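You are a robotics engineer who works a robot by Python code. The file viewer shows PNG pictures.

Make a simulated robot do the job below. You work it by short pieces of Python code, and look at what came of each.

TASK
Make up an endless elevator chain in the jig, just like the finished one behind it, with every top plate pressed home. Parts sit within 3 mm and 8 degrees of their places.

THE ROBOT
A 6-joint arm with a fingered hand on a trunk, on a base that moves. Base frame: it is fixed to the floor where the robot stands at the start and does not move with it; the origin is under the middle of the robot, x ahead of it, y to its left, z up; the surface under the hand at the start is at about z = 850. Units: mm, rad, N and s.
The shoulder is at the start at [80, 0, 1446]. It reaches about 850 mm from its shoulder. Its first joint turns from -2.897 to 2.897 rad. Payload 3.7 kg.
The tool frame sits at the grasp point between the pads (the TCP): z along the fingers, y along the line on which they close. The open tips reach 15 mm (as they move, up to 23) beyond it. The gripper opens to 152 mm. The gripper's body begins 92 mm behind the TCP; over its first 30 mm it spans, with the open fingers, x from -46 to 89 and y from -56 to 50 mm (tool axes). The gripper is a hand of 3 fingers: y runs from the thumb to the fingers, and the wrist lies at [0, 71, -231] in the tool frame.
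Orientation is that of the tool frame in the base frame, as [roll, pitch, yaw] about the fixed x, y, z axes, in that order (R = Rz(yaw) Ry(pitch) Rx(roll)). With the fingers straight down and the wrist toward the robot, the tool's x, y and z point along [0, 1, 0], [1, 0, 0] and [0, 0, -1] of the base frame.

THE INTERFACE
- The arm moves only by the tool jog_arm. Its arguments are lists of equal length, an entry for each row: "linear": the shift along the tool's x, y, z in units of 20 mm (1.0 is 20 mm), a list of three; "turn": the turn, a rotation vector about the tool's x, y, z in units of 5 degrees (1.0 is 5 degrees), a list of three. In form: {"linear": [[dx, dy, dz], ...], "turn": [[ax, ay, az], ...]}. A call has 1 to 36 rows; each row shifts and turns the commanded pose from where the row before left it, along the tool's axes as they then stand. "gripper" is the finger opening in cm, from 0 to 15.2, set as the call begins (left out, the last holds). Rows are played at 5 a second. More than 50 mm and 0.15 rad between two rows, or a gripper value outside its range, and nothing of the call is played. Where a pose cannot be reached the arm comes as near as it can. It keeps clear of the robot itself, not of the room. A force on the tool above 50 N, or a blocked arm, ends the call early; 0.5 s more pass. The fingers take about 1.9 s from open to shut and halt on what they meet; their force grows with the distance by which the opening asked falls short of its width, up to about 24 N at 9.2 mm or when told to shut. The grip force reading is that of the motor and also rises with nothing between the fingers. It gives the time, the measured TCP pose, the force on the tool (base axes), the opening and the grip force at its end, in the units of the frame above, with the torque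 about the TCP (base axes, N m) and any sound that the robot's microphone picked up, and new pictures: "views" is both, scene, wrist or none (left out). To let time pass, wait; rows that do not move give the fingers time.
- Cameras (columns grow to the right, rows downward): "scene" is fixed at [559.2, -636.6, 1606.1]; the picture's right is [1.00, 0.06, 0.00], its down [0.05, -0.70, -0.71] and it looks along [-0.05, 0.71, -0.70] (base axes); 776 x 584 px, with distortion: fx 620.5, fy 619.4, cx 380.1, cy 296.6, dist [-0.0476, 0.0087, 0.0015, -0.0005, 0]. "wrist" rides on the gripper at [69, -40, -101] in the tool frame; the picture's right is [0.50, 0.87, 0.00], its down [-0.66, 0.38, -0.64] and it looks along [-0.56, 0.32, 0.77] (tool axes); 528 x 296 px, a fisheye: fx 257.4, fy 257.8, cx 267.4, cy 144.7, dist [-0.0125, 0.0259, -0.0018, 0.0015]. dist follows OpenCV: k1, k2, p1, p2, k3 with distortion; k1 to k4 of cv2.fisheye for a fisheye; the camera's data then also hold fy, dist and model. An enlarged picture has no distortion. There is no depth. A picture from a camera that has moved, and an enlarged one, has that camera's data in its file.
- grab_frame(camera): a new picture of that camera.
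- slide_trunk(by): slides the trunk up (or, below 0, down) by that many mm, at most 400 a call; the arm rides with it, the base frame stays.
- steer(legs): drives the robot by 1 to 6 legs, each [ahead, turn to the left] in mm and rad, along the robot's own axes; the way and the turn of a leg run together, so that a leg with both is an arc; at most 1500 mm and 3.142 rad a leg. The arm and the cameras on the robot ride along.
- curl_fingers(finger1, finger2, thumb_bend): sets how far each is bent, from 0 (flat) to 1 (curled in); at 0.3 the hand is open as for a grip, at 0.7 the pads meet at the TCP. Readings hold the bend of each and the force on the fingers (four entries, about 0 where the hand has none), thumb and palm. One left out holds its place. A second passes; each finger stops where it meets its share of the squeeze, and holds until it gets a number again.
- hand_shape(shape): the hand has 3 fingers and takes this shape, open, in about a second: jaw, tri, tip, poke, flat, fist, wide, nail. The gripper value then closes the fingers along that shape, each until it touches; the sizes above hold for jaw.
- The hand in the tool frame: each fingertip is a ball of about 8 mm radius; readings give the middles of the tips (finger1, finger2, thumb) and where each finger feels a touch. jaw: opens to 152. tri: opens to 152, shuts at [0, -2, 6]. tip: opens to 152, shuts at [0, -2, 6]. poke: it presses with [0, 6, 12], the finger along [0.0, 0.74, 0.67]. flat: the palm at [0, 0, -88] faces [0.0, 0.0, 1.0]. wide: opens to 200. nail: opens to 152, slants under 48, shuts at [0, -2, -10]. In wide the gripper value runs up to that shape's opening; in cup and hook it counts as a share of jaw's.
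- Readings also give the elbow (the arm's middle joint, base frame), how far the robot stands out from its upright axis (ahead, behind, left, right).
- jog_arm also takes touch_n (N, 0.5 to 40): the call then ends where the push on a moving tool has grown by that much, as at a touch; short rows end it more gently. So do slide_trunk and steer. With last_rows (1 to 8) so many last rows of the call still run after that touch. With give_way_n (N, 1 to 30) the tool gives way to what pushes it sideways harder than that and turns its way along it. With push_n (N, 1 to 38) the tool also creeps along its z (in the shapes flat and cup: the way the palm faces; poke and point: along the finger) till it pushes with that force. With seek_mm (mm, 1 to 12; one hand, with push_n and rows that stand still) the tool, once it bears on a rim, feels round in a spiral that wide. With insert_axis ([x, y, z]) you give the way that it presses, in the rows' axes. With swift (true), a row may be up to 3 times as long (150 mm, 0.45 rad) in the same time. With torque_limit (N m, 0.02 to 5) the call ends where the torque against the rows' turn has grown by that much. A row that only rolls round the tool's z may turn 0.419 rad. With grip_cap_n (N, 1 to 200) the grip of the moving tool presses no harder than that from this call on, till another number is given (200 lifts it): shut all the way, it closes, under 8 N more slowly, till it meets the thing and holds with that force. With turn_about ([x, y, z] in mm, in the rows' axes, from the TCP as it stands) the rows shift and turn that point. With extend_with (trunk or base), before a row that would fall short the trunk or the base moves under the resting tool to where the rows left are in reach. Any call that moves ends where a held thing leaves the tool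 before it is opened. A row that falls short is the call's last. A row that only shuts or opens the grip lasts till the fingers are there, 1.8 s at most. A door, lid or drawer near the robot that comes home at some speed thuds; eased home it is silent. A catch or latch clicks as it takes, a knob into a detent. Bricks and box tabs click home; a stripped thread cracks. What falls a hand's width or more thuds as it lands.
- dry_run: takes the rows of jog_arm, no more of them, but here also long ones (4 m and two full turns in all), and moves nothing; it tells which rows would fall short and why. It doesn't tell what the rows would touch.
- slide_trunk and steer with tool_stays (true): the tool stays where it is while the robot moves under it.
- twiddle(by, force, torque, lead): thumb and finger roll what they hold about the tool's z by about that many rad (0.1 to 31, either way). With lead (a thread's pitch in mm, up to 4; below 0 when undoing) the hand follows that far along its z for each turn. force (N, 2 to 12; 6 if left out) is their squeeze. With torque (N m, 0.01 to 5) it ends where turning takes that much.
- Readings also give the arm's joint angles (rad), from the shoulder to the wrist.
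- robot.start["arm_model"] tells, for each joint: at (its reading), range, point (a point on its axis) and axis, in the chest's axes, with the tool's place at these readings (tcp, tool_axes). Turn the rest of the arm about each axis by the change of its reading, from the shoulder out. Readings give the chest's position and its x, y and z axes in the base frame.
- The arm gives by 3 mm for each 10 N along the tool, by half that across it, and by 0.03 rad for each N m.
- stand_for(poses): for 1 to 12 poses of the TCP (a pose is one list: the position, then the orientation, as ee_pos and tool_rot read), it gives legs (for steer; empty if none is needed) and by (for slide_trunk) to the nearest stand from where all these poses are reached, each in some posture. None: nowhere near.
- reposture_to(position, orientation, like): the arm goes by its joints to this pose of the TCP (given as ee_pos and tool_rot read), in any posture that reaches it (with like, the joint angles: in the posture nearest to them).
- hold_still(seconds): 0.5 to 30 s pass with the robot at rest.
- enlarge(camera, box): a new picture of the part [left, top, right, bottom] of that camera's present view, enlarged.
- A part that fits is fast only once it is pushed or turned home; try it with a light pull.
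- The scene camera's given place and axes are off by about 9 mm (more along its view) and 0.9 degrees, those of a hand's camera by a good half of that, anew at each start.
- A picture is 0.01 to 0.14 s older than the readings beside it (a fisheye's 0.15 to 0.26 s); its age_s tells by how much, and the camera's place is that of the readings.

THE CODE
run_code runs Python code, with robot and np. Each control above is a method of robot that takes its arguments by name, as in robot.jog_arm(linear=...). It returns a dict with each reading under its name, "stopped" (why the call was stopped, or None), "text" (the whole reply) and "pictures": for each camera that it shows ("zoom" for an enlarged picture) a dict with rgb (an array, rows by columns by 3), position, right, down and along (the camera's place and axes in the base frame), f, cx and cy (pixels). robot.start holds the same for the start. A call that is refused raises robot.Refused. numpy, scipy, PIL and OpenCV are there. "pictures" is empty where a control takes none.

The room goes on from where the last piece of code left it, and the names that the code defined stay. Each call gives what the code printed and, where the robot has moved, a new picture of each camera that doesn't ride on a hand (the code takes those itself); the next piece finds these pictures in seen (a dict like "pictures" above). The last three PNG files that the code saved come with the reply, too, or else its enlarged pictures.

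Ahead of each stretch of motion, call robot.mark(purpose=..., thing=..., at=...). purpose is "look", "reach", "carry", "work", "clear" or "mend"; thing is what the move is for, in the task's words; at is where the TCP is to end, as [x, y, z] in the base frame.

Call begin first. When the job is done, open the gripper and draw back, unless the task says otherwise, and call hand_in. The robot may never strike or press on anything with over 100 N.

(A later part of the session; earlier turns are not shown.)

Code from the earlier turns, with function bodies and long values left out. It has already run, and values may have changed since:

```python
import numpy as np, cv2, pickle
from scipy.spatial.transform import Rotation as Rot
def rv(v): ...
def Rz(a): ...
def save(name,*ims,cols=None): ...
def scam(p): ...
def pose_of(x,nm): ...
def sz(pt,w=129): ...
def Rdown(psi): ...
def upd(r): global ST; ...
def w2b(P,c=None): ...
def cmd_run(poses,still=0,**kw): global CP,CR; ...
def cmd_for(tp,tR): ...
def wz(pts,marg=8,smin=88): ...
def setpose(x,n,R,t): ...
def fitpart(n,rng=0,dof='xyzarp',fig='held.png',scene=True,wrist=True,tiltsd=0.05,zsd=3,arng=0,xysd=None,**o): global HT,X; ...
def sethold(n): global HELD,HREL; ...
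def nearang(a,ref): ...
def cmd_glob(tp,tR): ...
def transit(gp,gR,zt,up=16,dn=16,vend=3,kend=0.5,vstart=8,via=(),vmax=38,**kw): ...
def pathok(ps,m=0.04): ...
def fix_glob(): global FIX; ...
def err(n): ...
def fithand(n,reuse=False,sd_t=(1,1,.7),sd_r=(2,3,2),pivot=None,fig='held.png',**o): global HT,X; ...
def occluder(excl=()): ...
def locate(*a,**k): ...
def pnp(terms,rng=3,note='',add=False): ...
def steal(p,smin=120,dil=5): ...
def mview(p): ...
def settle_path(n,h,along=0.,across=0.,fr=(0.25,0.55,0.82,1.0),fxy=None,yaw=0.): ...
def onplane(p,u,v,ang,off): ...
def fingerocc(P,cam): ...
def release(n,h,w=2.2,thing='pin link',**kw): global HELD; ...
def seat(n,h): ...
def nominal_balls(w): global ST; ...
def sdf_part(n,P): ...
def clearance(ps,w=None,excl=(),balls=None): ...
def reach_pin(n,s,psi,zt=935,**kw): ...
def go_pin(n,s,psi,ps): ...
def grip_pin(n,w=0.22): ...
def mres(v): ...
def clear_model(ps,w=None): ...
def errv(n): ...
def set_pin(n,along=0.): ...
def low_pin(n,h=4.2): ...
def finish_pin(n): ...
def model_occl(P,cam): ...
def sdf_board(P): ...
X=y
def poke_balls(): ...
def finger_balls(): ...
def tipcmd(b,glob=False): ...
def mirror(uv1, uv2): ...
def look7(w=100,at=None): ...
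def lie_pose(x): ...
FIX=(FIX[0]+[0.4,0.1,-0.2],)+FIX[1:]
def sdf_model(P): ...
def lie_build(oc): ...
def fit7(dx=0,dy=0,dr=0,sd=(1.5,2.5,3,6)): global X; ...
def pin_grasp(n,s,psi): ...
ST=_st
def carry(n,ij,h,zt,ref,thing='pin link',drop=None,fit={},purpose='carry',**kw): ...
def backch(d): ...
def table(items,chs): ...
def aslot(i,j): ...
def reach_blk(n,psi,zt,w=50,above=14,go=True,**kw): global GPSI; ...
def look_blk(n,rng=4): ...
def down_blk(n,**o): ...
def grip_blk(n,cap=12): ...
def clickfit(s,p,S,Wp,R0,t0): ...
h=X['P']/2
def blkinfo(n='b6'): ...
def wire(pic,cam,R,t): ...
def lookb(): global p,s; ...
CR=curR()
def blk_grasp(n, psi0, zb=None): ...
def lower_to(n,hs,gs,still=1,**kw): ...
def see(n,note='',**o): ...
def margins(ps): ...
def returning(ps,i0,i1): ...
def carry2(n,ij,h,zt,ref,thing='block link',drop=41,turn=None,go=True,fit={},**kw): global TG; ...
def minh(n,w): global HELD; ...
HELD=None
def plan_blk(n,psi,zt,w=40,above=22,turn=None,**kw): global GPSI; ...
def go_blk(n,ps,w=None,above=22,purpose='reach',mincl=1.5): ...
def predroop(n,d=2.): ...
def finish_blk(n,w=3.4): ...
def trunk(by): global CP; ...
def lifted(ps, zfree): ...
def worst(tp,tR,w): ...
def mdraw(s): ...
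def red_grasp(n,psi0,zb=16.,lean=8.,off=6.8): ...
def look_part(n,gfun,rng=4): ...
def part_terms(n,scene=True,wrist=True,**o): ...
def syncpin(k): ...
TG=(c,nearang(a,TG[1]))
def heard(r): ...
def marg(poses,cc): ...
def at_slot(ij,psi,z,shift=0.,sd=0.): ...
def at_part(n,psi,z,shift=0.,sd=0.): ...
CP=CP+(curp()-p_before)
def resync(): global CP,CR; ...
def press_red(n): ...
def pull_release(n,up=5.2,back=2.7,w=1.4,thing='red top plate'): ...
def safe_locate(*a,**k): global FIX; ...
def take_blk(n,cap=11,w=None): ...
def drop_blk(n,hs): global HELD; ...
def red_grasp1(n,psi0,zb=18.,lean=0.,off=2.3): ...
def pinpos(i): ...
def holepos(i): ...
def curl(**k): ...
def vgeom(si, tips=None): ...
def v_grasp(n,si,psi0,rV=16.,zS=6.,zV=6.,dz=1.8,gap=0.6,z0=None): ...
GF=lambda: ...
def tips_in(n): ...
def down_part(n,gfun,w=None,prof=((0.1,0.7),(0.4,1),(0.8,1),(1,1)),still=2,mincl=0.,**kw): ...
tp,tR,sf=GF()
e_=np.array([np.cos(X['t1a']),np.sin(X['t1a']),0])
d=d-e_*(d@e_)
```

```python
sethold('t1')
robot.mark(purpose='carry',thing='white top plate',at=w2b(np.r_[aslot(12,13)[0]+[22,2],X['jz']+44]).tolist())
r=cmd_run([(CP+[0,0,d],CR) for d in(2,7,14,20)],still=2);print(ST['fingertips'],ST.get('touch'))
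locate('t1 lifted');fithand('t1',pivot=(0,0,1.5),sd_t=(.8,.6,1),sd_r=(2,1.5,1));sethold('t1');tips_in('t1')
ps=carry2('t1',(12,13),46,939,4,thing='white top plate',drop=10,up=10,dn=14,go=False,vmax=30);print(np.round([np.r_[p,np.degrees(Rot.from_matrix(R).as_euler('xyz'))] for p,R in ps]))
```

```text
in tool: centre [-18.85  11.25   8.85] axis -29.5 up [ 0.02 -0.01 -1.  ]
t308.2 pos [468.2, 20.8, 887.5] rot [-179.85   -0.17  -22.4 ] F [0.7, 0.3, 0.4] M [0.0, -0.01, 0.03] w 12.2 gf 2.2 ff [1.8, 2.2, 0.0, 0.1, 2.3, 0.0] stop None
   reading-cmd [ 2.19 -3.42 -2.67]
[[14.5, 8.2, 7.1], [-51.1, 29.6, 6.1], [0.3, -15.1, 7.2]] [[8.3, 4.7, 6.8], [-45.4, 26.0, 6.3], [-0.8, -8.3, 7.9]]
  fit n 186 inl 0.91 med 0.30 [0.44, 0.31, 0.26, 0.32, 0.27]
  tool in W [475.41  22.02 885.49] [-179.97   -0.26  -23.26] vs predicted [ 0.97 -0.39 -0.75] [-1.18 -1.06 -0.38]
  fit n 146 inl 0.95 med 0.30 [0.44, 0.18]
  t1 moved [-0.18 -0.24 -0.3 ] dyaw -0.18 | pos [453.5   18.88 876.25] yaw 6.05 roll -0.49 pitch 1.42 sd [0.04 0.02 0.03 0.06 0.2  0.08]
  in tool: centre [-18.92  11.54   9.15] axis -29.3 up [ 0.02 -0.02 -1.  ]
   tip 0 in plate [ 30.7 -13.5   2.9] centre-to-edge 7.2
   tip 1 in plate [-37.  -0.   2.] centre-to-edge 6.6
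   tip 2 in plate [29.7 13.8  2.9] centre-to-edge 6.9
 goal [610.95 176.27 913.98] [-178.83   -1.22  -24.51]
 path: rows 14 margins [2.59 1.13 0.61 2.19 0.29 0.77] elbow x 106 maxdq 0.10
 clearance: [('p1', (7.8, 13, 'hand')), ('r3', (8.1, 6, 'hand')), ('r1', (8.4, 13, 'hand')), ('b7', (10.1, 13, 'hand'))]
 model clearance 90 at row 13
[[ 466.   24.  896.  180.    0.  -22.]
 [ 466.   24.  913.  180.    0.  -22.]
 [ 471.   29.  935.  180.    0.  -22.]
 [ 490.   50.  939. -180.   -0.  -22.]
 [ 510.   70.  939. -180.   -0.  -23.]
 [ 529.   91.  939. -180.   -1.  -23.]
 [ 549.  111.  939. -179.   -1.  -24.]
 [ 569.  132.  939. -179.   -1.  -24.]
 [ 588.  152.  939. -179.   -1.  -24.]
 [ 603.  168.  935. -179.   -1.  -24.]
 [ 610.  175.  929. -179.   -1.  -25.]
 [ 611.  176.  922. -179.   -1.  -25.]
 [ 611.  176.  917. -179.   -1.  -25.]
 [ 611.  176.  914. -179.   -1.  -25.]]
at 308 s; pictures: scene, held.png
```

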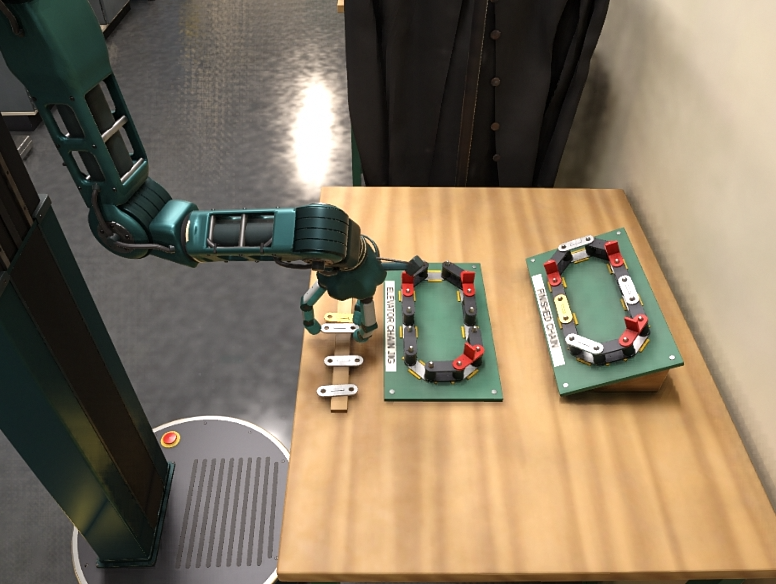

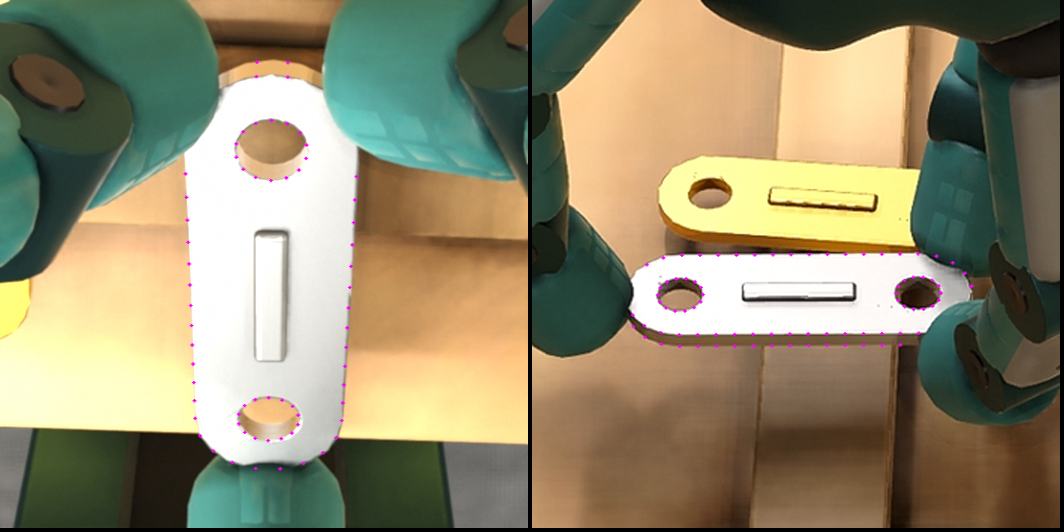

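```python
carry2('t1',(12,13),46,941,4,thing='white top plate',drop=10,up=10,dn=14,vmax=30,fit=dict(pivot=(0,0,1.5)));tips_in('t1');print(ST['finger forces'])
```

```text
goal [610.95 176.27 913.98] [-178.83   -1.22  -24.51]
 path: rows 14 margins [2.59 1.13 0.6  2.19 0.29 0.77] elbow x 106 maxdq 0.10
 clearance: [('p1', (7.8, 13, 'hand')), ('r1', (8.4, 13, 'hand')), ('r3', (10.1, 6, 'hand')), ('b7', (10.1, 13, 'hand'))]
 model clearance 90 at row 13
t311.9 pos [610.9, 172.1, 911.9] rot [-178.93   -1.43  -24.41] F [0.0, 0.1, -0.5] M [-0.02, -0.01, -0.01] w 12.2 gf 3.0 ff [1.9, 2.1, 0.0, 0.0, 2.2, 0.0] stop None
   reading-cmd [-0.05 -4.17 -2.08]
  tips [[14.5, 8.2, 7.1], [-51.1, 29.6, 6.1], [0.3, -15.1, 7.2]]
  fit n 1166 inl 0.80 med 0.43 [0.59, 0.5, 0.14, 0.77, 0.5, 0.27, 0.61, 0.95, 0.53, 0.94, 0.5, 0.13, 0.52, 0.89, 1.03, 0.24, 0.34, 0.12, 0.44, 0.22, None, 0.89, 0.74, 0.35, 1.33, 0.27, None, 0.63, 1.0, 0.97, 0.38, 0.1, 0.98, 0.89, 0.26, 0.19, None]
  tool in W [623.43 172.27 909.9 ] [-178.96   -1.49  -25.35] vs predicted [-1.03 -3.54 -1.9 ] [-3.48 -2.78  0.4 ]
  fit n 144 inl 0.98 med 0.33 [0.27, 0.35]
  t1 moved [-0.17 -0.17 -0.41] dyaw 0.26 | pos [601.52 169.81 899.64] yaw 4.24 roll 0.43 pitch 0.06 sd [0.04 0.02 0.04 0.07 0.24 0.08]
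  in tool: centre [-19.01  11.78   9.56] axis -29.6 up [ 0.03 -0.01 -1.  ]
  err along -1.43 across -3.67 yaw 0.28 height 43.64 roll 0.43 pitch 0.06
   tip 0 in plate [ 30.8 -13.4   3.5] centre-to-edge 7.2
   tip 1 in plate [-36.8   0.3   2.3] centre-to-edge 6.4
   tip 2 in plate [30.  13.9  3.3] centre-to-edge 7.1
[1.9, 2.1, 0.0, 0.0, 2.2, 0.0]
at 312 s; pictures: scene, held.png
```

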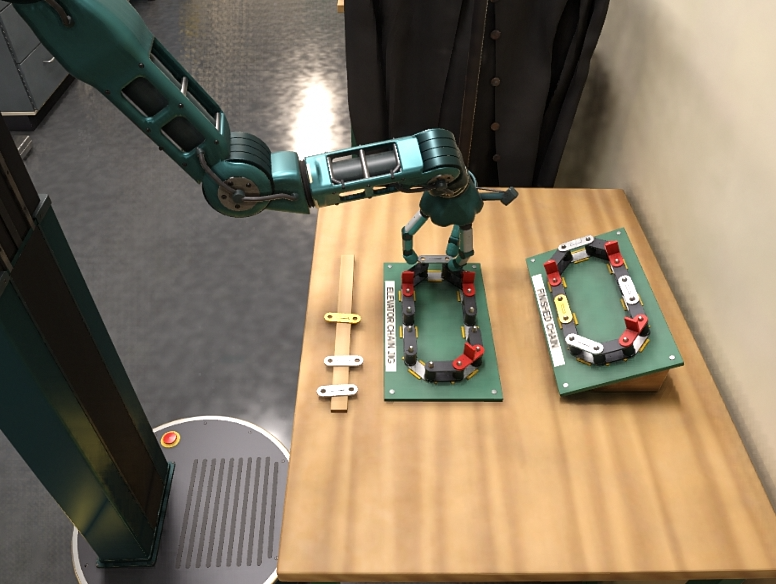

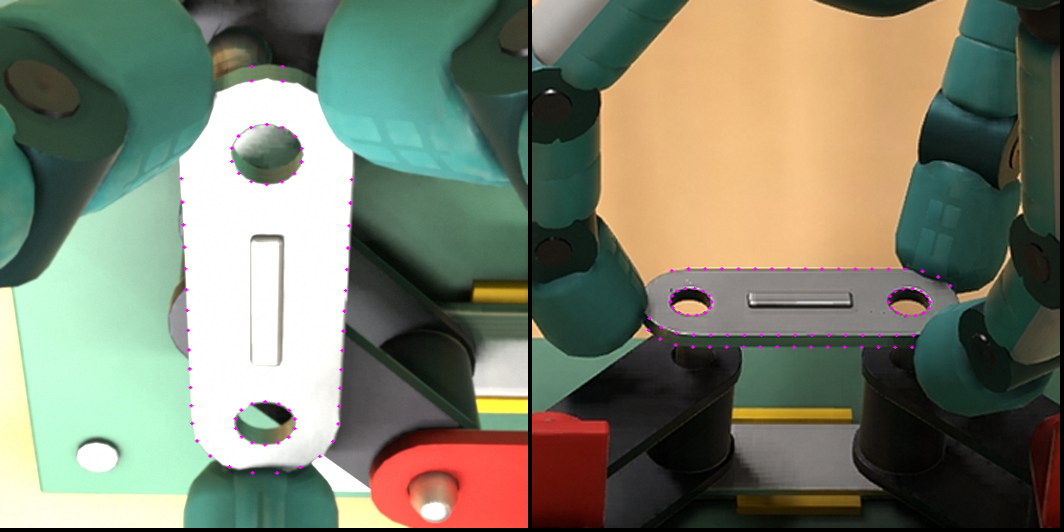

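```python
def seef(n): see(n,pivot=(0,0,1.5),sd_r=(1.5,1,1))
r=lower_to('t1',[43.3,42,40.6,39.8],[0.35,0.8,1,1],still=2);seef('t1')
e=errv('t1')
if abs(e[0])<1.5 and abs(e[1])<1.5:
    r=lower_to('t1',[38.6,36.8,35.2],[1,1,1],still=2);seef('t1');tips_in('t1');print(ST['finger forces'])
```

```text
t313.2 pos [613.4, 176.1, 908.7] rot [-178.88   -1.43  -25.04] F [-0.2, -0.6, -0.5] M [-0.02, -0.01, 0.01] w 12.2 gf 3.0 ff [1.8, 2.1, 0.0, 0.1, 2.1, 0.0] stop None
   reading-cmd [ 1.36 -3.88 -1.5 ]
  fit n 1206 inl 0.81 med 0.46 [0.53, 0.41, 0.68, 0.66, 0.59, 0.29, None, 0.46, None, 1.0, 0.65, 0.33, 0.45, 0.94, 0.22, 0.53, 0.11, 0.36, 0.47, 0.43, None, 0.48, 0.75, 0.45, 1.39, 0.09, 0.84, 0.92, 0.31, 0.22, None, 0.18, None, 0.58, 0.6, 0.56, 0.91, 0.45]
  tool in W [625.57 176.29 906.83] [-178.97   -1.47  -25.84] vs predicted [0.98 0.29 0.75] [ 7.23  1.91 -3.84]
  fit n 145 inl 0.97 med 0.26 [0.25, 0.3]
  t1 moved [-0.06 -0.03 -0.05] dyaw -0.00 | pos [603.57 173.99 896.53] yaw 3.73 roll 0.13 pitch 0.09 sd [0.03 0.02 0.03 0.05 0.16 0.06]
  in tool: centre [-19.06  11.83   9.6 ] axis -29.6 up [ 0.03 -0.02 -1.  ]
  err along 0.91 across 0.36 yaw -0.22 height 40.53 roll 0.13 pitch 0.09
t314.7 pos [612.8, 175.3, 903.7] rot [-179.39   -1.72  -24.41] F [0.6, -0.4, -0.2] M [0.0, -0.01, 0.05] w 12.1 gf 2.5 ff [2.0, 1.6, 0.1, 0.1, 1.8, 0.1] stop None
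   reading-cmd [ 1.66 -4.36 -1.25]
  fit n 1278 inl 0.83 med 0.44 [0.54, 0.48, 0.54, 0.74, 0.37, 0.26, None, 0.39, None, 1.36, 0.57, 0.42, 0.58, 0.84, 0.23, 0.58, 0.19, 0.35, 0.5, 0.41, None, 0.35, 0.73, 0.46, 1.72, 0.13, 0.58, 0.71, 0.89, 0.57, 0.25, 0.53, 0.24, 0.14, None, 0.47, None, 0.49, 1.26, 0.48]
  tool in W [624.35 176.14 901.39] [-179.41   -1.76  -25.33] vs predicted [-0.31  0.16 -0.14] [-6.98  0.45  4.91]
  fit n 145 inl 0.81 med 0.34 [0.37, 0.34]
  t1 moved [-0.03  0.51  0.5 ] dyaw 0.40 | pos [602.35 174.06 891.59] yaw 4.63 roll 3.23 pitch -0.63 sd [0.05 0.02 0.04 0.07 0.31 0.1 ]
  in tool: centre [-19.29  11.38   9.1 ] axis -29.9 up [ 0.05  0.04 -1.  ]
  err along -0.30 across 0.51 yaw 0.68 height 35.59 roll 3.23 pitch -0.63
   tip 0 in plate [ 30.8 -13.9   3.5] centre-to-edge 7.6
   tip 1 in plate [-36.7   0.2   2.2] centre-to-edge 6.3
   tip 2 in plate [29.4 14.   3.4] centre-to-edge 6.8
[2.0, 1.6, 0.1, 0.1, 1.8, 0.1]
at 315 s; pictures: scene, held.png
```

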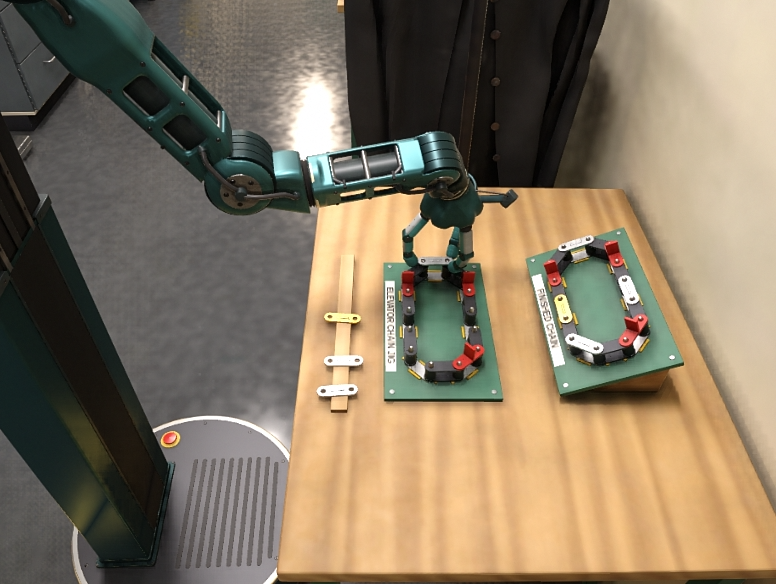

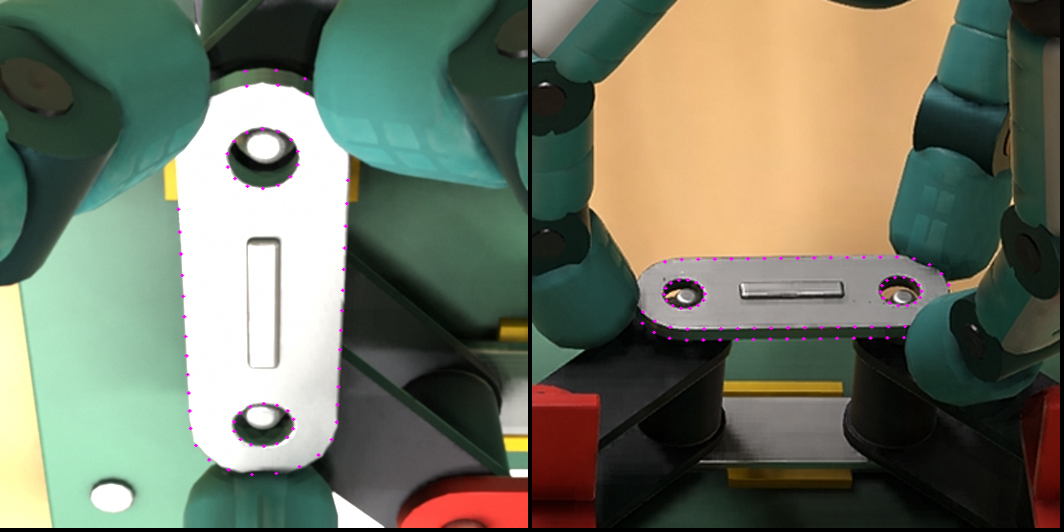

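```python
FN=['finger1','finger2','thumb_bend']
def vcurl(si,single,notch): return curl(**{FN[i]:(single if i==si else notch) for i in range(3)})
def v_release(n,si,thing='white top plate'):
    global HELD
    robot.mark(purpose='clear',thing=thing,at=CP.tolist())
    vcurl(si,0.39,0.64)
    HELD=None;c,a=TG;setpose(X,n,Rz(a),np.r_[c,X['jz']+31.5])
    locate('open '+n,excl=[n]);fithand(n,pivot=(0,0,0),sd_t=(.6,.6,1.5),sd_r=(2,2,1));err(n);tips_in(n)
v_release('t1',1)
```

```text
t315.6 pos [612.7, 175.4, 903.6] rot [-179.39   -1.72  -24.41] F [-0.5, 0.7, -0.6] M [0.0, 0.01, 0.01] w 17.9 gf 0.1 ff [0.0, 0.1, 0.0, 0.0, 0.0, 0.0] stop None
  bend [0.64, 0.39, 0.64] tips [[15.8, 8.9, 7.2], [-58.3, 33.4, 6.3], [-0.2, -18.8, 5.5]] r [18.1 67.2 18.8] touch None heard None
  fit n 1235 inl 0.82 med 0.44 [0.4, 0.55, 0.58, 0.69, 0.23, 0.25, 0.83, 0.36, None, 1.3, 0.64, 0.44, 0.48, 0.74, 0.25, 0.62, 0.1, 0.46, 0.45, 0.65, 0.75, None, 0.32, 1.76, 0.12, 0.79, 0.97, 0.31, 0.2, None, 0.16, None, 0.37, 0.38, 0.48, 1.25, 0.55]
  tool in W [624.29 176.16 901.36] [-179.41   -1.74  -25.31] vs predicted [-0.06  0.03 -0.03] [0.23 0.33 0.28]
  fit n 113 inl 0.98 med 0.20 [0.23, 0.14]
  t1 moved [ 0.65  0.49 -0.5 ] dyaw -0.06 | pos [603.34 174.06 887.  ] yaw 3.90 roll 0.70 pitch 0.04 sd [0.03 0.01 0.02 0.05 0.13 0.06]
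  err along 0.68 across 0.44 yaw -0.06 height 31.00 roll 0.70 pitch 0.04
   tip 0 in plate [ 30.7 -14.7   7.8] centre-to-edge 8.2
   tip 1 in plate [-45.9  -0.    5.9] centre-to-edge 15.5
   tip 2 in plate [30.2 17.3  8.9] centre-to-edge 10.1
at 316 s; pictures: scene, held.png
```

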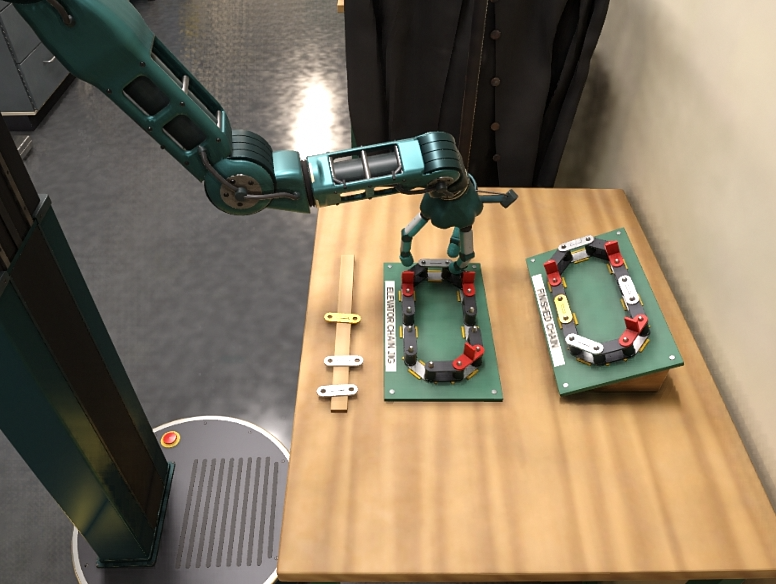

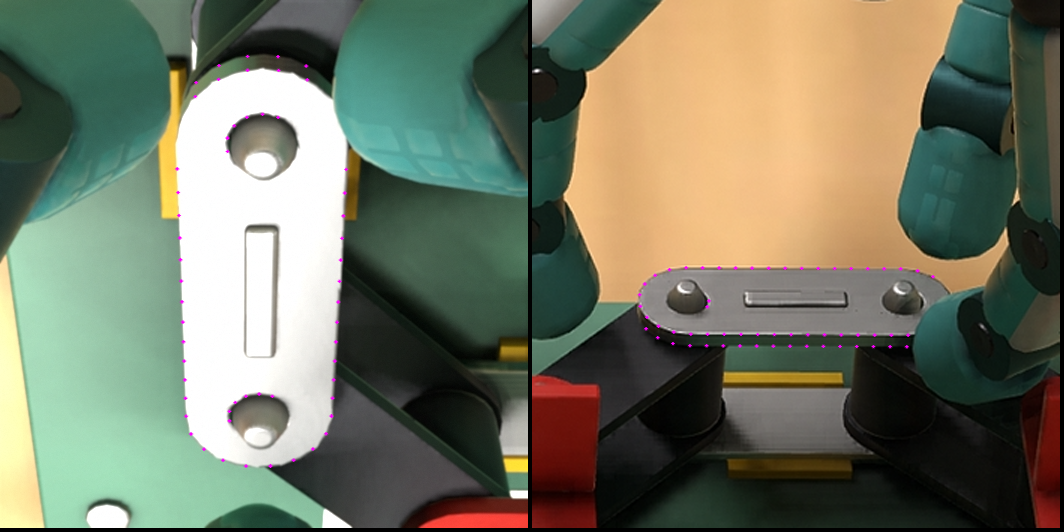

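```python
seat('t1',31.0);resync()
def v_grasp2(n,si,psi0,d=22.6,zt=8.4):
    a=X[n+'a'];off={0:-30,1:-150,2:90}[si];dd=nearang(a,np.radians(psi0+off));psi=dd-np.radians(off)
    return np.array([X[n+'x']-d*np.cos(dd),X[n+'y']-d*np.sin(dd),X['sz']+zt]),Rdown(psi),si
def v_plan(n,si,psi0,zt,**kw):
    global GF
    GF=lambda:v_grasp2(n,si,psi0)
    tp,tR,_=GF();gp,gR=cmd_glob(tp+[0,0,18],tR)
    ps=transit(gp,gR,zt,**{**dict(up=14,dn=4,vend=4),**kw});return ps
def prow(ps): print(np.round([np.r_[p,np.degrees(Rot.from_matrix(R).as_euler('xyz'))[2]] for p,R in ps]).astype(int).tolist())
ps=v_plan('t2',1,-25,905,via=[(CP[0]-3,CP[1]-8,938),(560,85,938),(510,15,925)]);ps=lifted(ps,920);prow(ps);pathok(ps);cl=clearance(ps)
```

```text
path: rows 12 margins [2.42 1.19 0.76 2.16 0.3  0.79] elbow x 122 maxdq 0.12
[[611, 177, 910, -24], [608, 170, 927, -24], [595, 146, 937, -24], [576, 113, 938, -24], [556, 81, 936, -24], [535, 50, 932, -24], [514, 20, 925, -24], [494, -6, 915, -24], [482, -23, 907, -24], [478, -29, 898, -24], [478, -29, 890, -24], [478, -29, 886, -24]]
 clearance: [('t1', (1.9, 1, 'hand')), ('b6', (2.2, 1, 'hand')), ('b7', (3.5, 1, 'hand')), ('r1', (6.0, 1, 'hand'))]
at 316 s; pictures: none, as the robot has not moved
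```

```python
def v_reach(n,ps,thing='white top plate'):
    pathok(ps);cl=clearance(ps);assert cl[0][1][0]>0.5
    robot.mark(purpose='reach',thing=thing,at=(ps[-1][0]-[0,0,18]).tolist())
    r=cmd_run(ps,still=3);assert not r['stopped'];fix_glob();look_part(n,GF)
    down_part(n,GF,None,prof=((0.15,0.7),(0.5,1),(0.85,1),(1,1)),still=3,grip_cap_n=5)
    fithand(n,pivot=(0,0,0),sd_t=(.6,.6,.4),sd_r=(.5,.5,.8));tips_in(n)
print(clearance(ps)[:8])
v_reach('t2',ps)
```

```text
clearance: [('t1', (1.9, 1, 'hand')), ('b6', (2.2, 1, 'hand')), ('b7', (3.5, 1, 'hand')), ('r1', (6.0, 1, 'hand'))]
[('t1', (1.9, 1, 'hand')), ('b6', (2.2, 1, 'hand')), ('b7', (3.5, 1, 'hand')), ('r1', (6.0, 1, 'hand'))]
 clearance: [('t1', (1.9, 1, 'hand')), ('b6', (2.2, 1, 'hand')), ('b7', (3.5, 1, 'hand')), ('r1', (6.0, 1, 'hand'))]
t318.8 pos [478.0, -29.9, 884.9] rot [-179.62    0.17  -23.95] F [0.6, -0.2, -0.4] M [0.05, 0.02, 0.02] w 18.8 gf 0.0 ff [0.1, 0.1, 0.0, 0.0, 0.0, 0.1] stop None
   reading-cmd [ 0.18 -1.35 -0.81]
  fit n 168 inl 0.98 med 0.28 [0.24, 0.26, 0.41]
  tool in W [486.7  -28.49 881.87] [-179.66    0.11  -24.75] vs predicted [-0.19  0.57 -1.4 ] [ 6.22 -0.66 -2.91]
  fit n 149 inl 0.99 med 0.30 [0.33, 0.2]
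  t2 moved [ 0.03 -0.06  0.1 ] dyaw 0.01 | pos [464.42 -31.26 856.97] yaw 5.43 roll 0.22 pitch 0.05 sd [0.03 0.02 0.03 0.06 0.2  0.07]
  to go [  0.22  -0.63 -16.6 ] [-0.36  0.04  0.18]
 clearance: [('t2', (0.5, 4, 'hand')), ('t3', (18.9, 4, 'hand')), ('b1', (38.5, 4, 'hand')), ('p3', (42.2, 4, 'hand'))]
t320.3 pos [479.3, -28.9, 866.7] rot [179.85  -0.11 -23.95] F [-0.8, -0.3, 0.8] M [0.0, 0.01, 0.0] w 18.8 gf 0.0 ff [0.0, 0.1, 0.1, 0.0, 0.0, 0.0] stop None
   reading-cmd [ 1.26  0.26 -2.58]
  fit n 164 inl 0.95 med 0.31 [0.3, 0.29, 0.38]
  tool in W [486.76 -28.88 864.79] [-179.99    0.09  -24.79] vs predicted [-0.16  0.23 -0.48] [ 0.81  1.35 -3.82]
  off [ 0.16 -0.23  0.48] [-0.05 -0.08  0.22]
  fit n 163 inl 0.98 med 0.27 [0.35, 0.21]
  t2 moved [-0.02 -0.05  0.07] dyaw 0.03 | pos [464.4  -31.3  857.04] yaw 5.46 roll 0.21 pitch 0.14 sd [0.03 0.02 0.03 0.05 0.17 0.06]
   tip 0 in plate [ 32.4 -17.1   2. ] centre-to-edge 11.1
   tip 1 in plate [-44.7   0.8   1.4] centre-to-edge 14.4
   tip 2 in plate [31.8 16.6  2.3] centre-to-edge 10.4
at 320 s; pictures: scene, held.png
```

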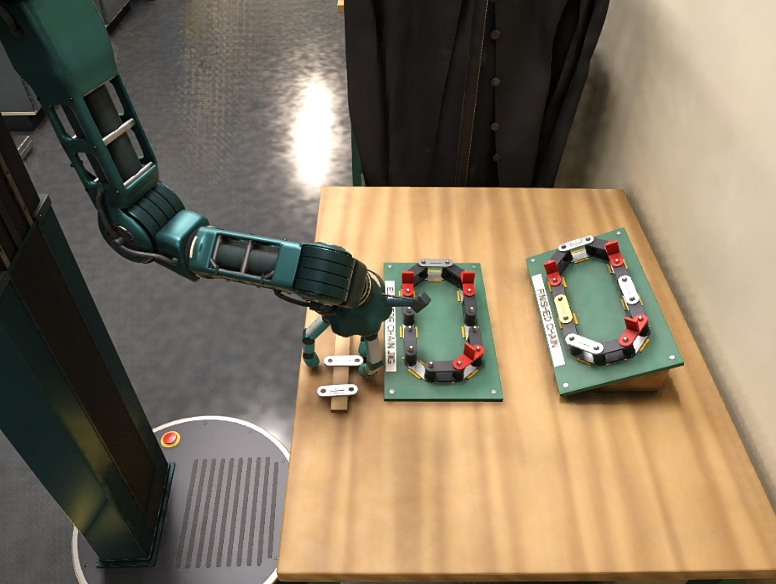

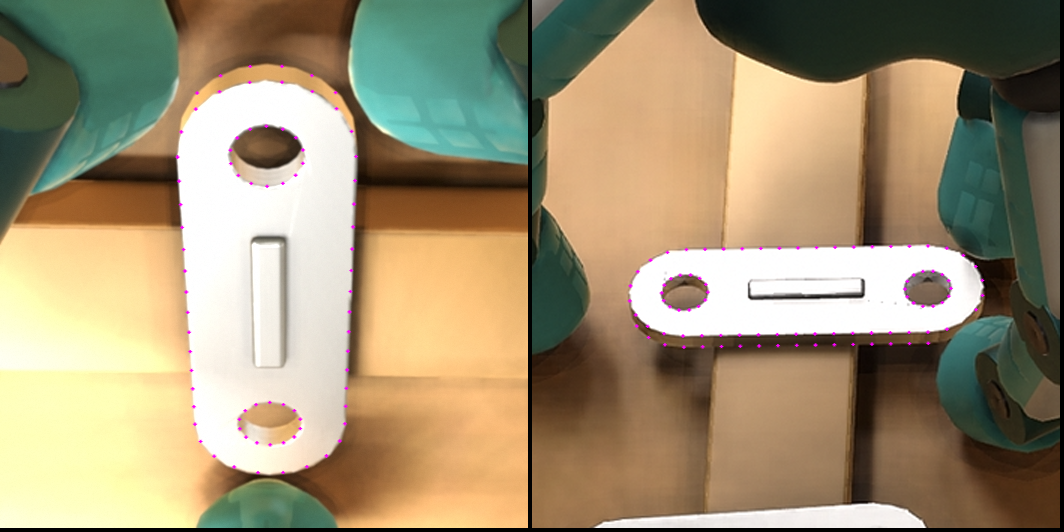

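```python
def v_pinch(n,si,single=0.449,notch=0.673):
    vcurl(si,single,notch)
    try: locate(n+' pinched',excl=[n],maxd=300)
    except ValueError: print('no landmarks')
    fithand(n,pivot=(0,0,1.5),sd_t=(1,.6,.6),sd_r=(2,1.5,1));tips_in(n);sethold(n)
v_pinch('t2',1)
```

```text
t321.6 pos [479.2, -28.7, 867.0] rot [179.85  -0.11 -23.95] F [-0.1, -0.9, 1.2] M [-0.02, 0.0, -0.01] w 12.2 gf 2.4 ff [1.3, 1.8, 0.1, 0.0, 2.0, 0.0] stop None
  bend [0.65, 0.43, 0.67] tips [[13.8, 7.5, 6.8], [-51.9, 28.7, 6.7], [0.2, -15.5, 7.2]] r [15.7 59.3 15.5] touch [[8.0, 5.0, 7.2], [-45.1, 27.1, 5.3], [-0.4, -7.9, 7.7]] heard None
  fit n 44 inl 0.86 med 0.31 [0.31]
  tool in W [486.93 -28.97 864.94] [-179.96    0.05  -25.  ] vs predicted [ 0.17 -0.08  0.15] [ 0.15 -0.84 -3.71]
  fit n 146 inl 0.95 med 0.30 [0.34, 0.26]
  t2 moved [ 0.02 -0.13  0.07] dyaw -0.29 | pos [464.42 -31.43 857.11] yaw 5.16 roll -0.25 pitch 0.93 sd [0.03 0.02 0.04 0.06 0.21 0.08]
   tip 0 in plate [ 30.8 -13.    1.5] centre-to-edge 6.8
   tip 1 in plate [-36.7   1.7   0.6] centre-to-edge 6.4
   tip 2 in plate [30.6 13.7  1.2] centre-to-edge 7.3
  in tool: centre [-19.35  11.75   7.85] axis -30.2 up [ 0.01 -0.01 -1.  ]
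at 322 s; pictures: scene, held.png
```

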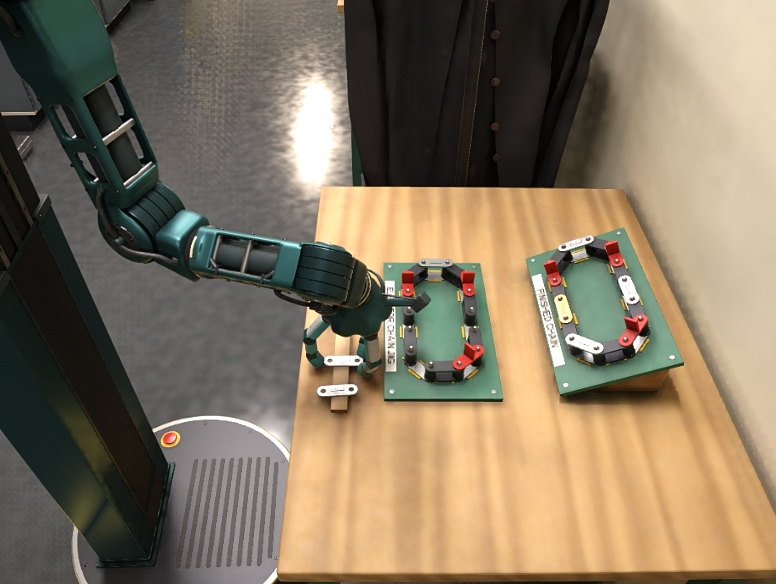

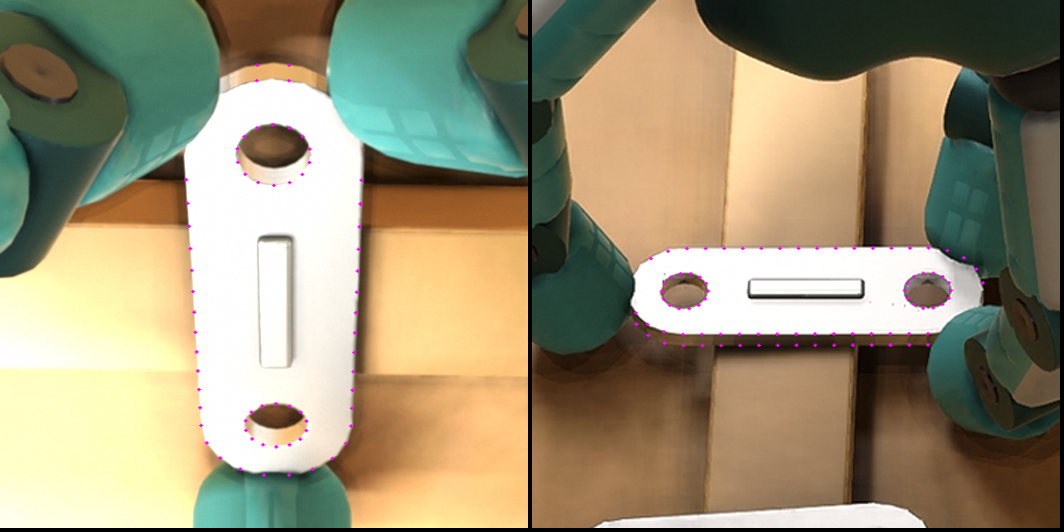

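```python
carry2('t2',(4,5),45.5,922,-43,thing='white top plate',drop=10,up=30,dn=4,vmax=30,vstart=4,fit=dict(pivot=(0,0,1.5)));tips_in('t2');print(ST['finger forces'])
```

```text
goal [589.43 -51.48 911.8 ] [-179.3    -0.59  -72.04]
 path: rows 13 margins [2.42 1.19 0.76 2.17 0.3  0.4 ] elbow x 122 maxdq 0.11
 clearance: [('p4', (6.4, 12, 'hand')), ('b1', (8.1, 12, 'hand')), ('b4', (8.6, 12, 'hand')), ('r2', (10.6, 12, 'hand'))]
 model clearance 147 at row 12
t323.0 pos [488.6, -32.8, 908.2] rot [179.97  -0.4  -26.76] F [0.1, 0.3, -0.3] M [0.02, -0.01, 0.03] w 9.2 gf 0.0 ff [0.0, 0.1, 0.0, 0.0, 0.0, 0.0] stop stopped in row 5: the held thing left the tool; the commanded pose is now the measured one
   TEXT: ["joints allow a turn about the tool's z of: [1.047, -0.524]", 'trunk travel left (down, up): [-800.0, 40.0]', 'stopped in row 5: the held thing left the tool; the commanded pose is now the measured one']
   reading-cmd [0. 0. 0.]
  tips [[12.2, 6.3, 5.9], [-49.0, 29.6, 6.1], [-0.5, -13.7, 5.4]]
Traceback (most recent call last):
  File "code210", line 1, in <module>
    carry2('t2',(4,5),45.5,922,-43,thing='white top plate',drop=10,up=30,dn=4,vmax=30,vstart=4,fit=dict(pivot=(0,0,1.5)));tips_in('t2');print(ST['finger forces'])
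    ~~~~~~^^^^^^^^^^^^^^^^^^^^^^^^^^^^^^^^^^^^^^^^^^^^^^^^^^^^^^^^^^^^^^^^^^^^^^^^^^^^^^^^^^^^^^^^^^^^^^^^^^^^^^^^^^^^^^^
  File "code127", line 12, in carry2
    r=cmd_run(ps,still=4);print('  tips',r['fingertips']);assert not r['stopped'],r['stopped']
                                                                 ^^^^^^^^^^^^^^^^
AssertionError: stopped in row 5: the held thing left the tool; the commanded pose is now the measured one
at 323 s; pictures: scene
```

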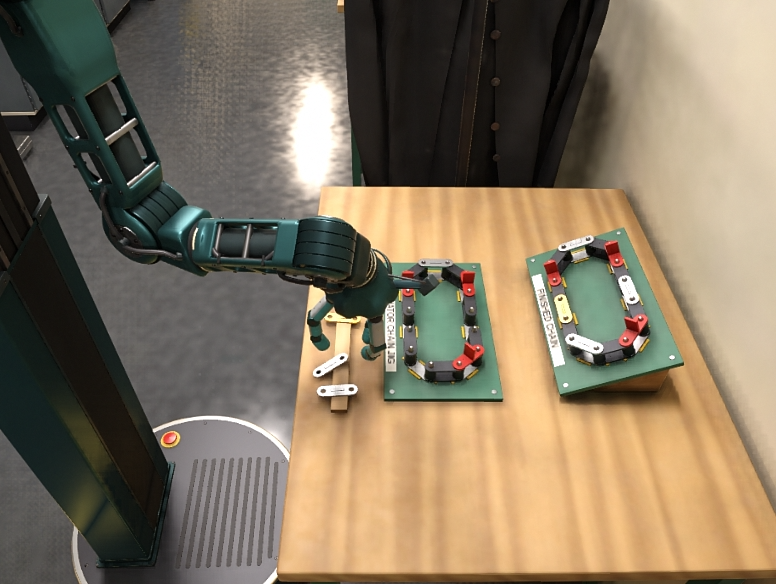

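```python
HELD=None
upd(robot.hold_still(seconds=0.7));resync()
locate('after slip',excl=['t2'],rng=3)
s=sz(np.array([445,-42,855.]),90);p=wz(np.array([[x,y,z] for x in(405,475) for y in(-70,-10) for z in(848,862)]))
save('a.png',s['rgb'],p['rgb'])
```

```text
fit n 435 inl 0.86 med 0.47 [0.52, 0.53, 0.72, 0.94, 0.61, 0.21, 0.85, 0.28, 0.28, 0.42, 0.42, 0.28, 0.29]
  tool in W [495.95 -32.05 905.87] [179.96  -0.49 -27.62] vs predicted [-0.01  0.29  0.06] [-1.59 -3.37 -0.99]
at 324 s; pictures: scene, a.png
```

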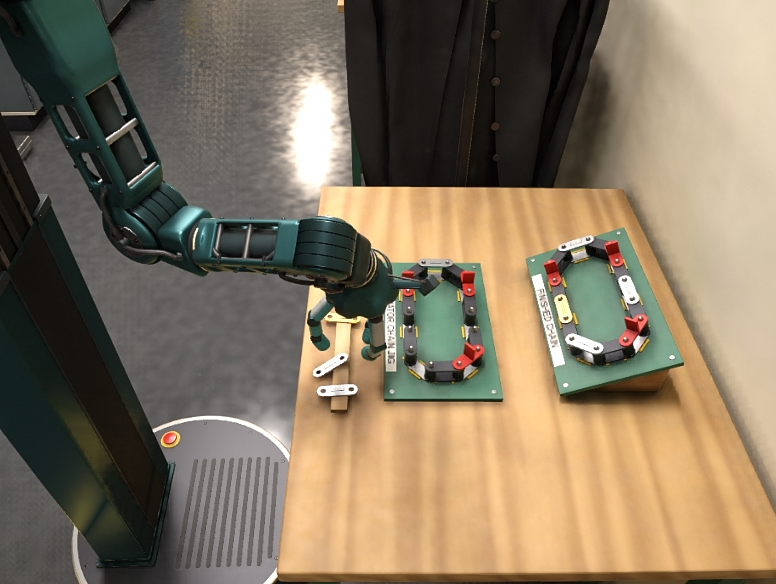

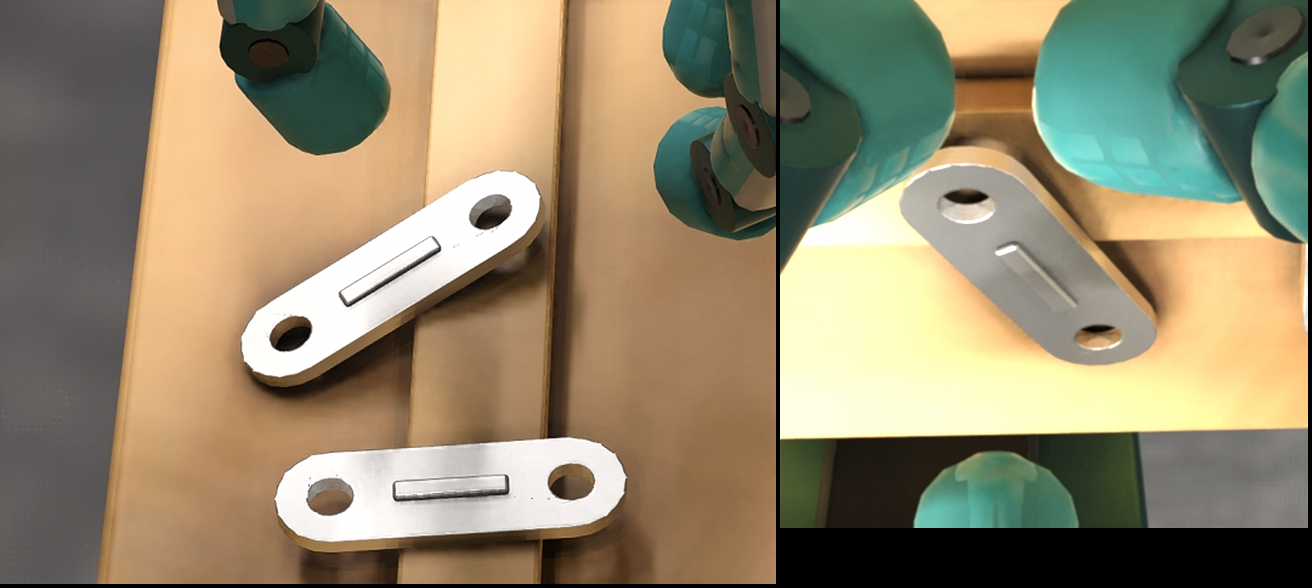

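```python
R,t=clickfit(s,p,[((-h,0,3),(290,333)),((h,0,3),(490,210)),((0,0,4),(390,270))],[((-h,0,3),(1098-780,336)),((h,0,3),(966-780,205))],Rz(np.radians(35))@rv([0,-0.3,0]),np.array([440,-42,857.]))
setpose(X,'t2',R,t);fithand('t2',pivot=(0,0,0),sd_t=(.6,.6,.6),sd_r=(2,1.5,1))
R,t=pose_of(X,'t2');print('holes',[np.round(R@[sx*h,0,3]+t-[0,0,X['tz']],1) for sx in(-1,1)])
c_=scam(s)(X)
SE=[c_.bp(u,v,X['sz'])[:2] for u,v in((436,20),(424,195),(408,420),(566,20),(553,300),(543,420))];print(np.round(SE,1))
def v_grasp2(n,si,psi0,d=22.6,zt=9.4):
    a=X[n+'a'];off={0:-30,1:-150,2:90}[si];dd=nearang(a,np.radians(psi0+off));psi=dd-np.radians(off)
    return np.array([X[n+'x']-d*np.cos(dd),X[n+'y']-d*np.sin(dd),X['sz']+zt]),Rdown(psi),si
fitpart('t3',dof='xya',wrist=False,fig='p.png')
ps=v_plan('t3',1,-21,900,up=0,vstart=10);prow(ps);pathok(ps);clearance(ps);clearance([cmd_glob(*GF()[:2])])
```

```text
[ 0.6 -0.2 -0.2  0.6 -0.1  0.  -0.2  0.2 -0.3  0.6]
  fit n 99 inl 0.69 med 0.56 [0.41, 0.63]
  t2 moved [ 0.28 -0.62  0.01] dyaw 0.06 | pos [445.12 -39.51 856.15] yaw 35.73 roll 14.78 pitch -13.16 sd [0.1  0.08 0.15 0.24 0.68 0.29]
holes [array([428.2, -51.9,   6.5]), array([461.9, -29.2,  15.9])]
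[[445.4  22.2]
 [448.3 -20.3]
 [451.7 -71.5]
 [469.8  24. ]
 [474.4 -42.9]
 [475.4 -69.7]]
  fit n 89 inl 0.96 med 0.26 [0.26]
  t3 moved [ 0.01 -0.    0.  ] dyaw -0.03 | pos [461.29 -88.1  856.87] yaw 8.59 roll 0.00 pitch 0.00 sd [0.04 0.02 0.07]
 path: rows 6 margins [2.26 1.21 0.78 2.14 0.19 1.16] elbow x 129 maxdq 0.09
[[486, -37, 907, -26], [482, -53, 905, -24], [478, -72, 901, -22], [476, -83, 897, -21], [475, -84, 890, -21], [475, -84, 887, -21]]
 clearance: [('t3', (9.9, 6, 'hand')), ('t2', (28.8, 1, 'hand')), ('b1', (46.8, 1, 'hand')), ('p4', (51.5, 1, 'hand'))]
 clearance: [('t3', (-5.6, 1, 'hand')), ('t2', (18.3, 1, 'hand')), ('b1', (45.4, 1, 'hand')), ('p4', (49.4, 1, 'hand'))]
at 324 s; pictures: held.png, p.png
```

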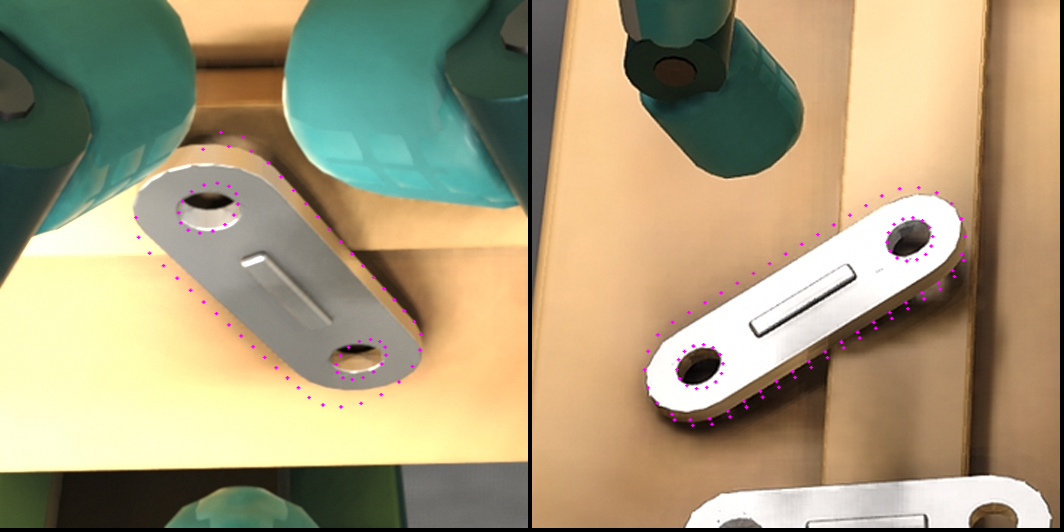

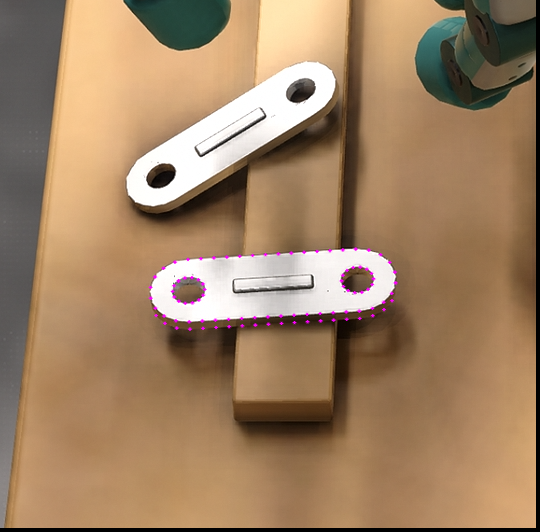

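```python
import inspect
n='t3'
ps=v_plan('t3',1,-21,900,up=0,vstart=10)
robot.mark(purpose='reach',thing='white top plate',at=(ps[-1][0]-[0,0,18]).tolist())
r=vcurl(1,0.39,0.64)
print(r['fingertips'])
v_reach('t3',ps)
```

```text
path: rows 6 margins [2.26 1.21 0.78 2.14 0.19 1.16] elbow x 129 maxdq 0.09
t324.9 pos [489.1, -32.9, 907.9] rot [179.97  -0.23 -26.7 ] F [0.0, 0.4, 0.7] M [0.03, 0.01, -0.03] w 18.9 gf 0.1 ff [0.0, 0.0, 0.0, 0.0, 0.0, 0.1] stop None
  bend [0.64, 0.39, 0.64] tips [[17.4, 10.3, 5.1], [-58.2, 32.1, 5.9], [0.2, -20.2, 5.7]] r [20.2 66.5 20.2] touch None heard None
[[17.4, 10.3, 5.1], [-58.2, 32.1, 5.9], [0.2, -20.2, 5.7]]
 clearance: [('t3', (13.3, 6, 'hand')), ('t2', (30.6, 1, 'hand')), ('b1', (43.2, 1, 'hand')), ('p3', (48.7, 1, 'hand'))]
t326.7 pos [476.6, -84.3, 887.7] rot [-179.97   -0.17  -20.74] F [-0.7, -0.6, 0.2] M [0.01, 0.04, 0.0] w 19.2 gf 0.1 ff [0.0, 0.0, 0.0, 0.1, 0.0, 0.0] stop None
   reading-cmd [ 1.16 -0.61  1.03]
  fit n 251 inl 0.92 med 0.31 [0.36, 0.34, 0.23, 0.23, 0.41]
  tool in W [482.61 -84.18 884.43] [-179.97    0.12  -21.59] vs predicted [-1.03  0.54  0.16] [ 1.29  1.72 -3.09]
  fit n 146 inl 0.97 med 0.25 [0.27, 0.23]
  t3 moved [ 0.05 -0.03  0.07] dyaw -0.03 | pos [461.34 -88.13 856.94] yaw 8.56 roll 0.16 pitch 0.01 sd [0.03 0.02 0.03 0.05 0.17 0.07]
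  to go [  1.08  -0.58 -18.16] [-0.07 -0.1   0.14]
 clearance: [('t3', (2.0, 4, 'hand')), ('t2', (25.2, 4, 'hand')), ('b1', (47.0, 4, 'hand')), ('p4', (50.7, 4, 'hand'))]
t328.2 pos [478.0, -83.7, 869.3] rot [-179.97   -0.17  -20.74] F [0.3, -1.5, 0.7] M [-0.01, -0.01, -0.02] w 19.2 gf 0.0 ff [0.0, 0.1, 0.0, 0.1, 0.0, 0.1] stop None
   reading-cmd [1.5  0.54 0.6 ]
  fit n 232 inl 0.94 med 0.36 [0.29, 0.24, 0.58, 0.51]
  tool in W [484.   -83.74 866.65] [-179.97   -0.15  -21.54] vs predicted [0.31 1.03 0.38] [-0.5  -2.58 -1.62]
  off [-0.31 -1.03 -0.38] [0.03 0.15 0.09]
  fit n 159 inl 0.93 med 0.29 [0.34, 0.26]
  t3 moved [-0.05  0.04 -0.05] dyaw 0.06 | pos [461.29 -88.09 856.89] yaw 8.61 roll 0.13 pitch 0.05 sd [0.03 0.02 0.03 0.05 0.19 0.07]
   tip 0 in plate [ 33.  -16.7   4.8] centre-to-edge 11.2
   tip 1 in plate [-43.3   2.4   3.6] centre-to-edge 13.1
   tip 2 in plate [33.4 18.3  4.1] centre-to-edge 12.7
at 328 s; pictures: scene, held.png
```

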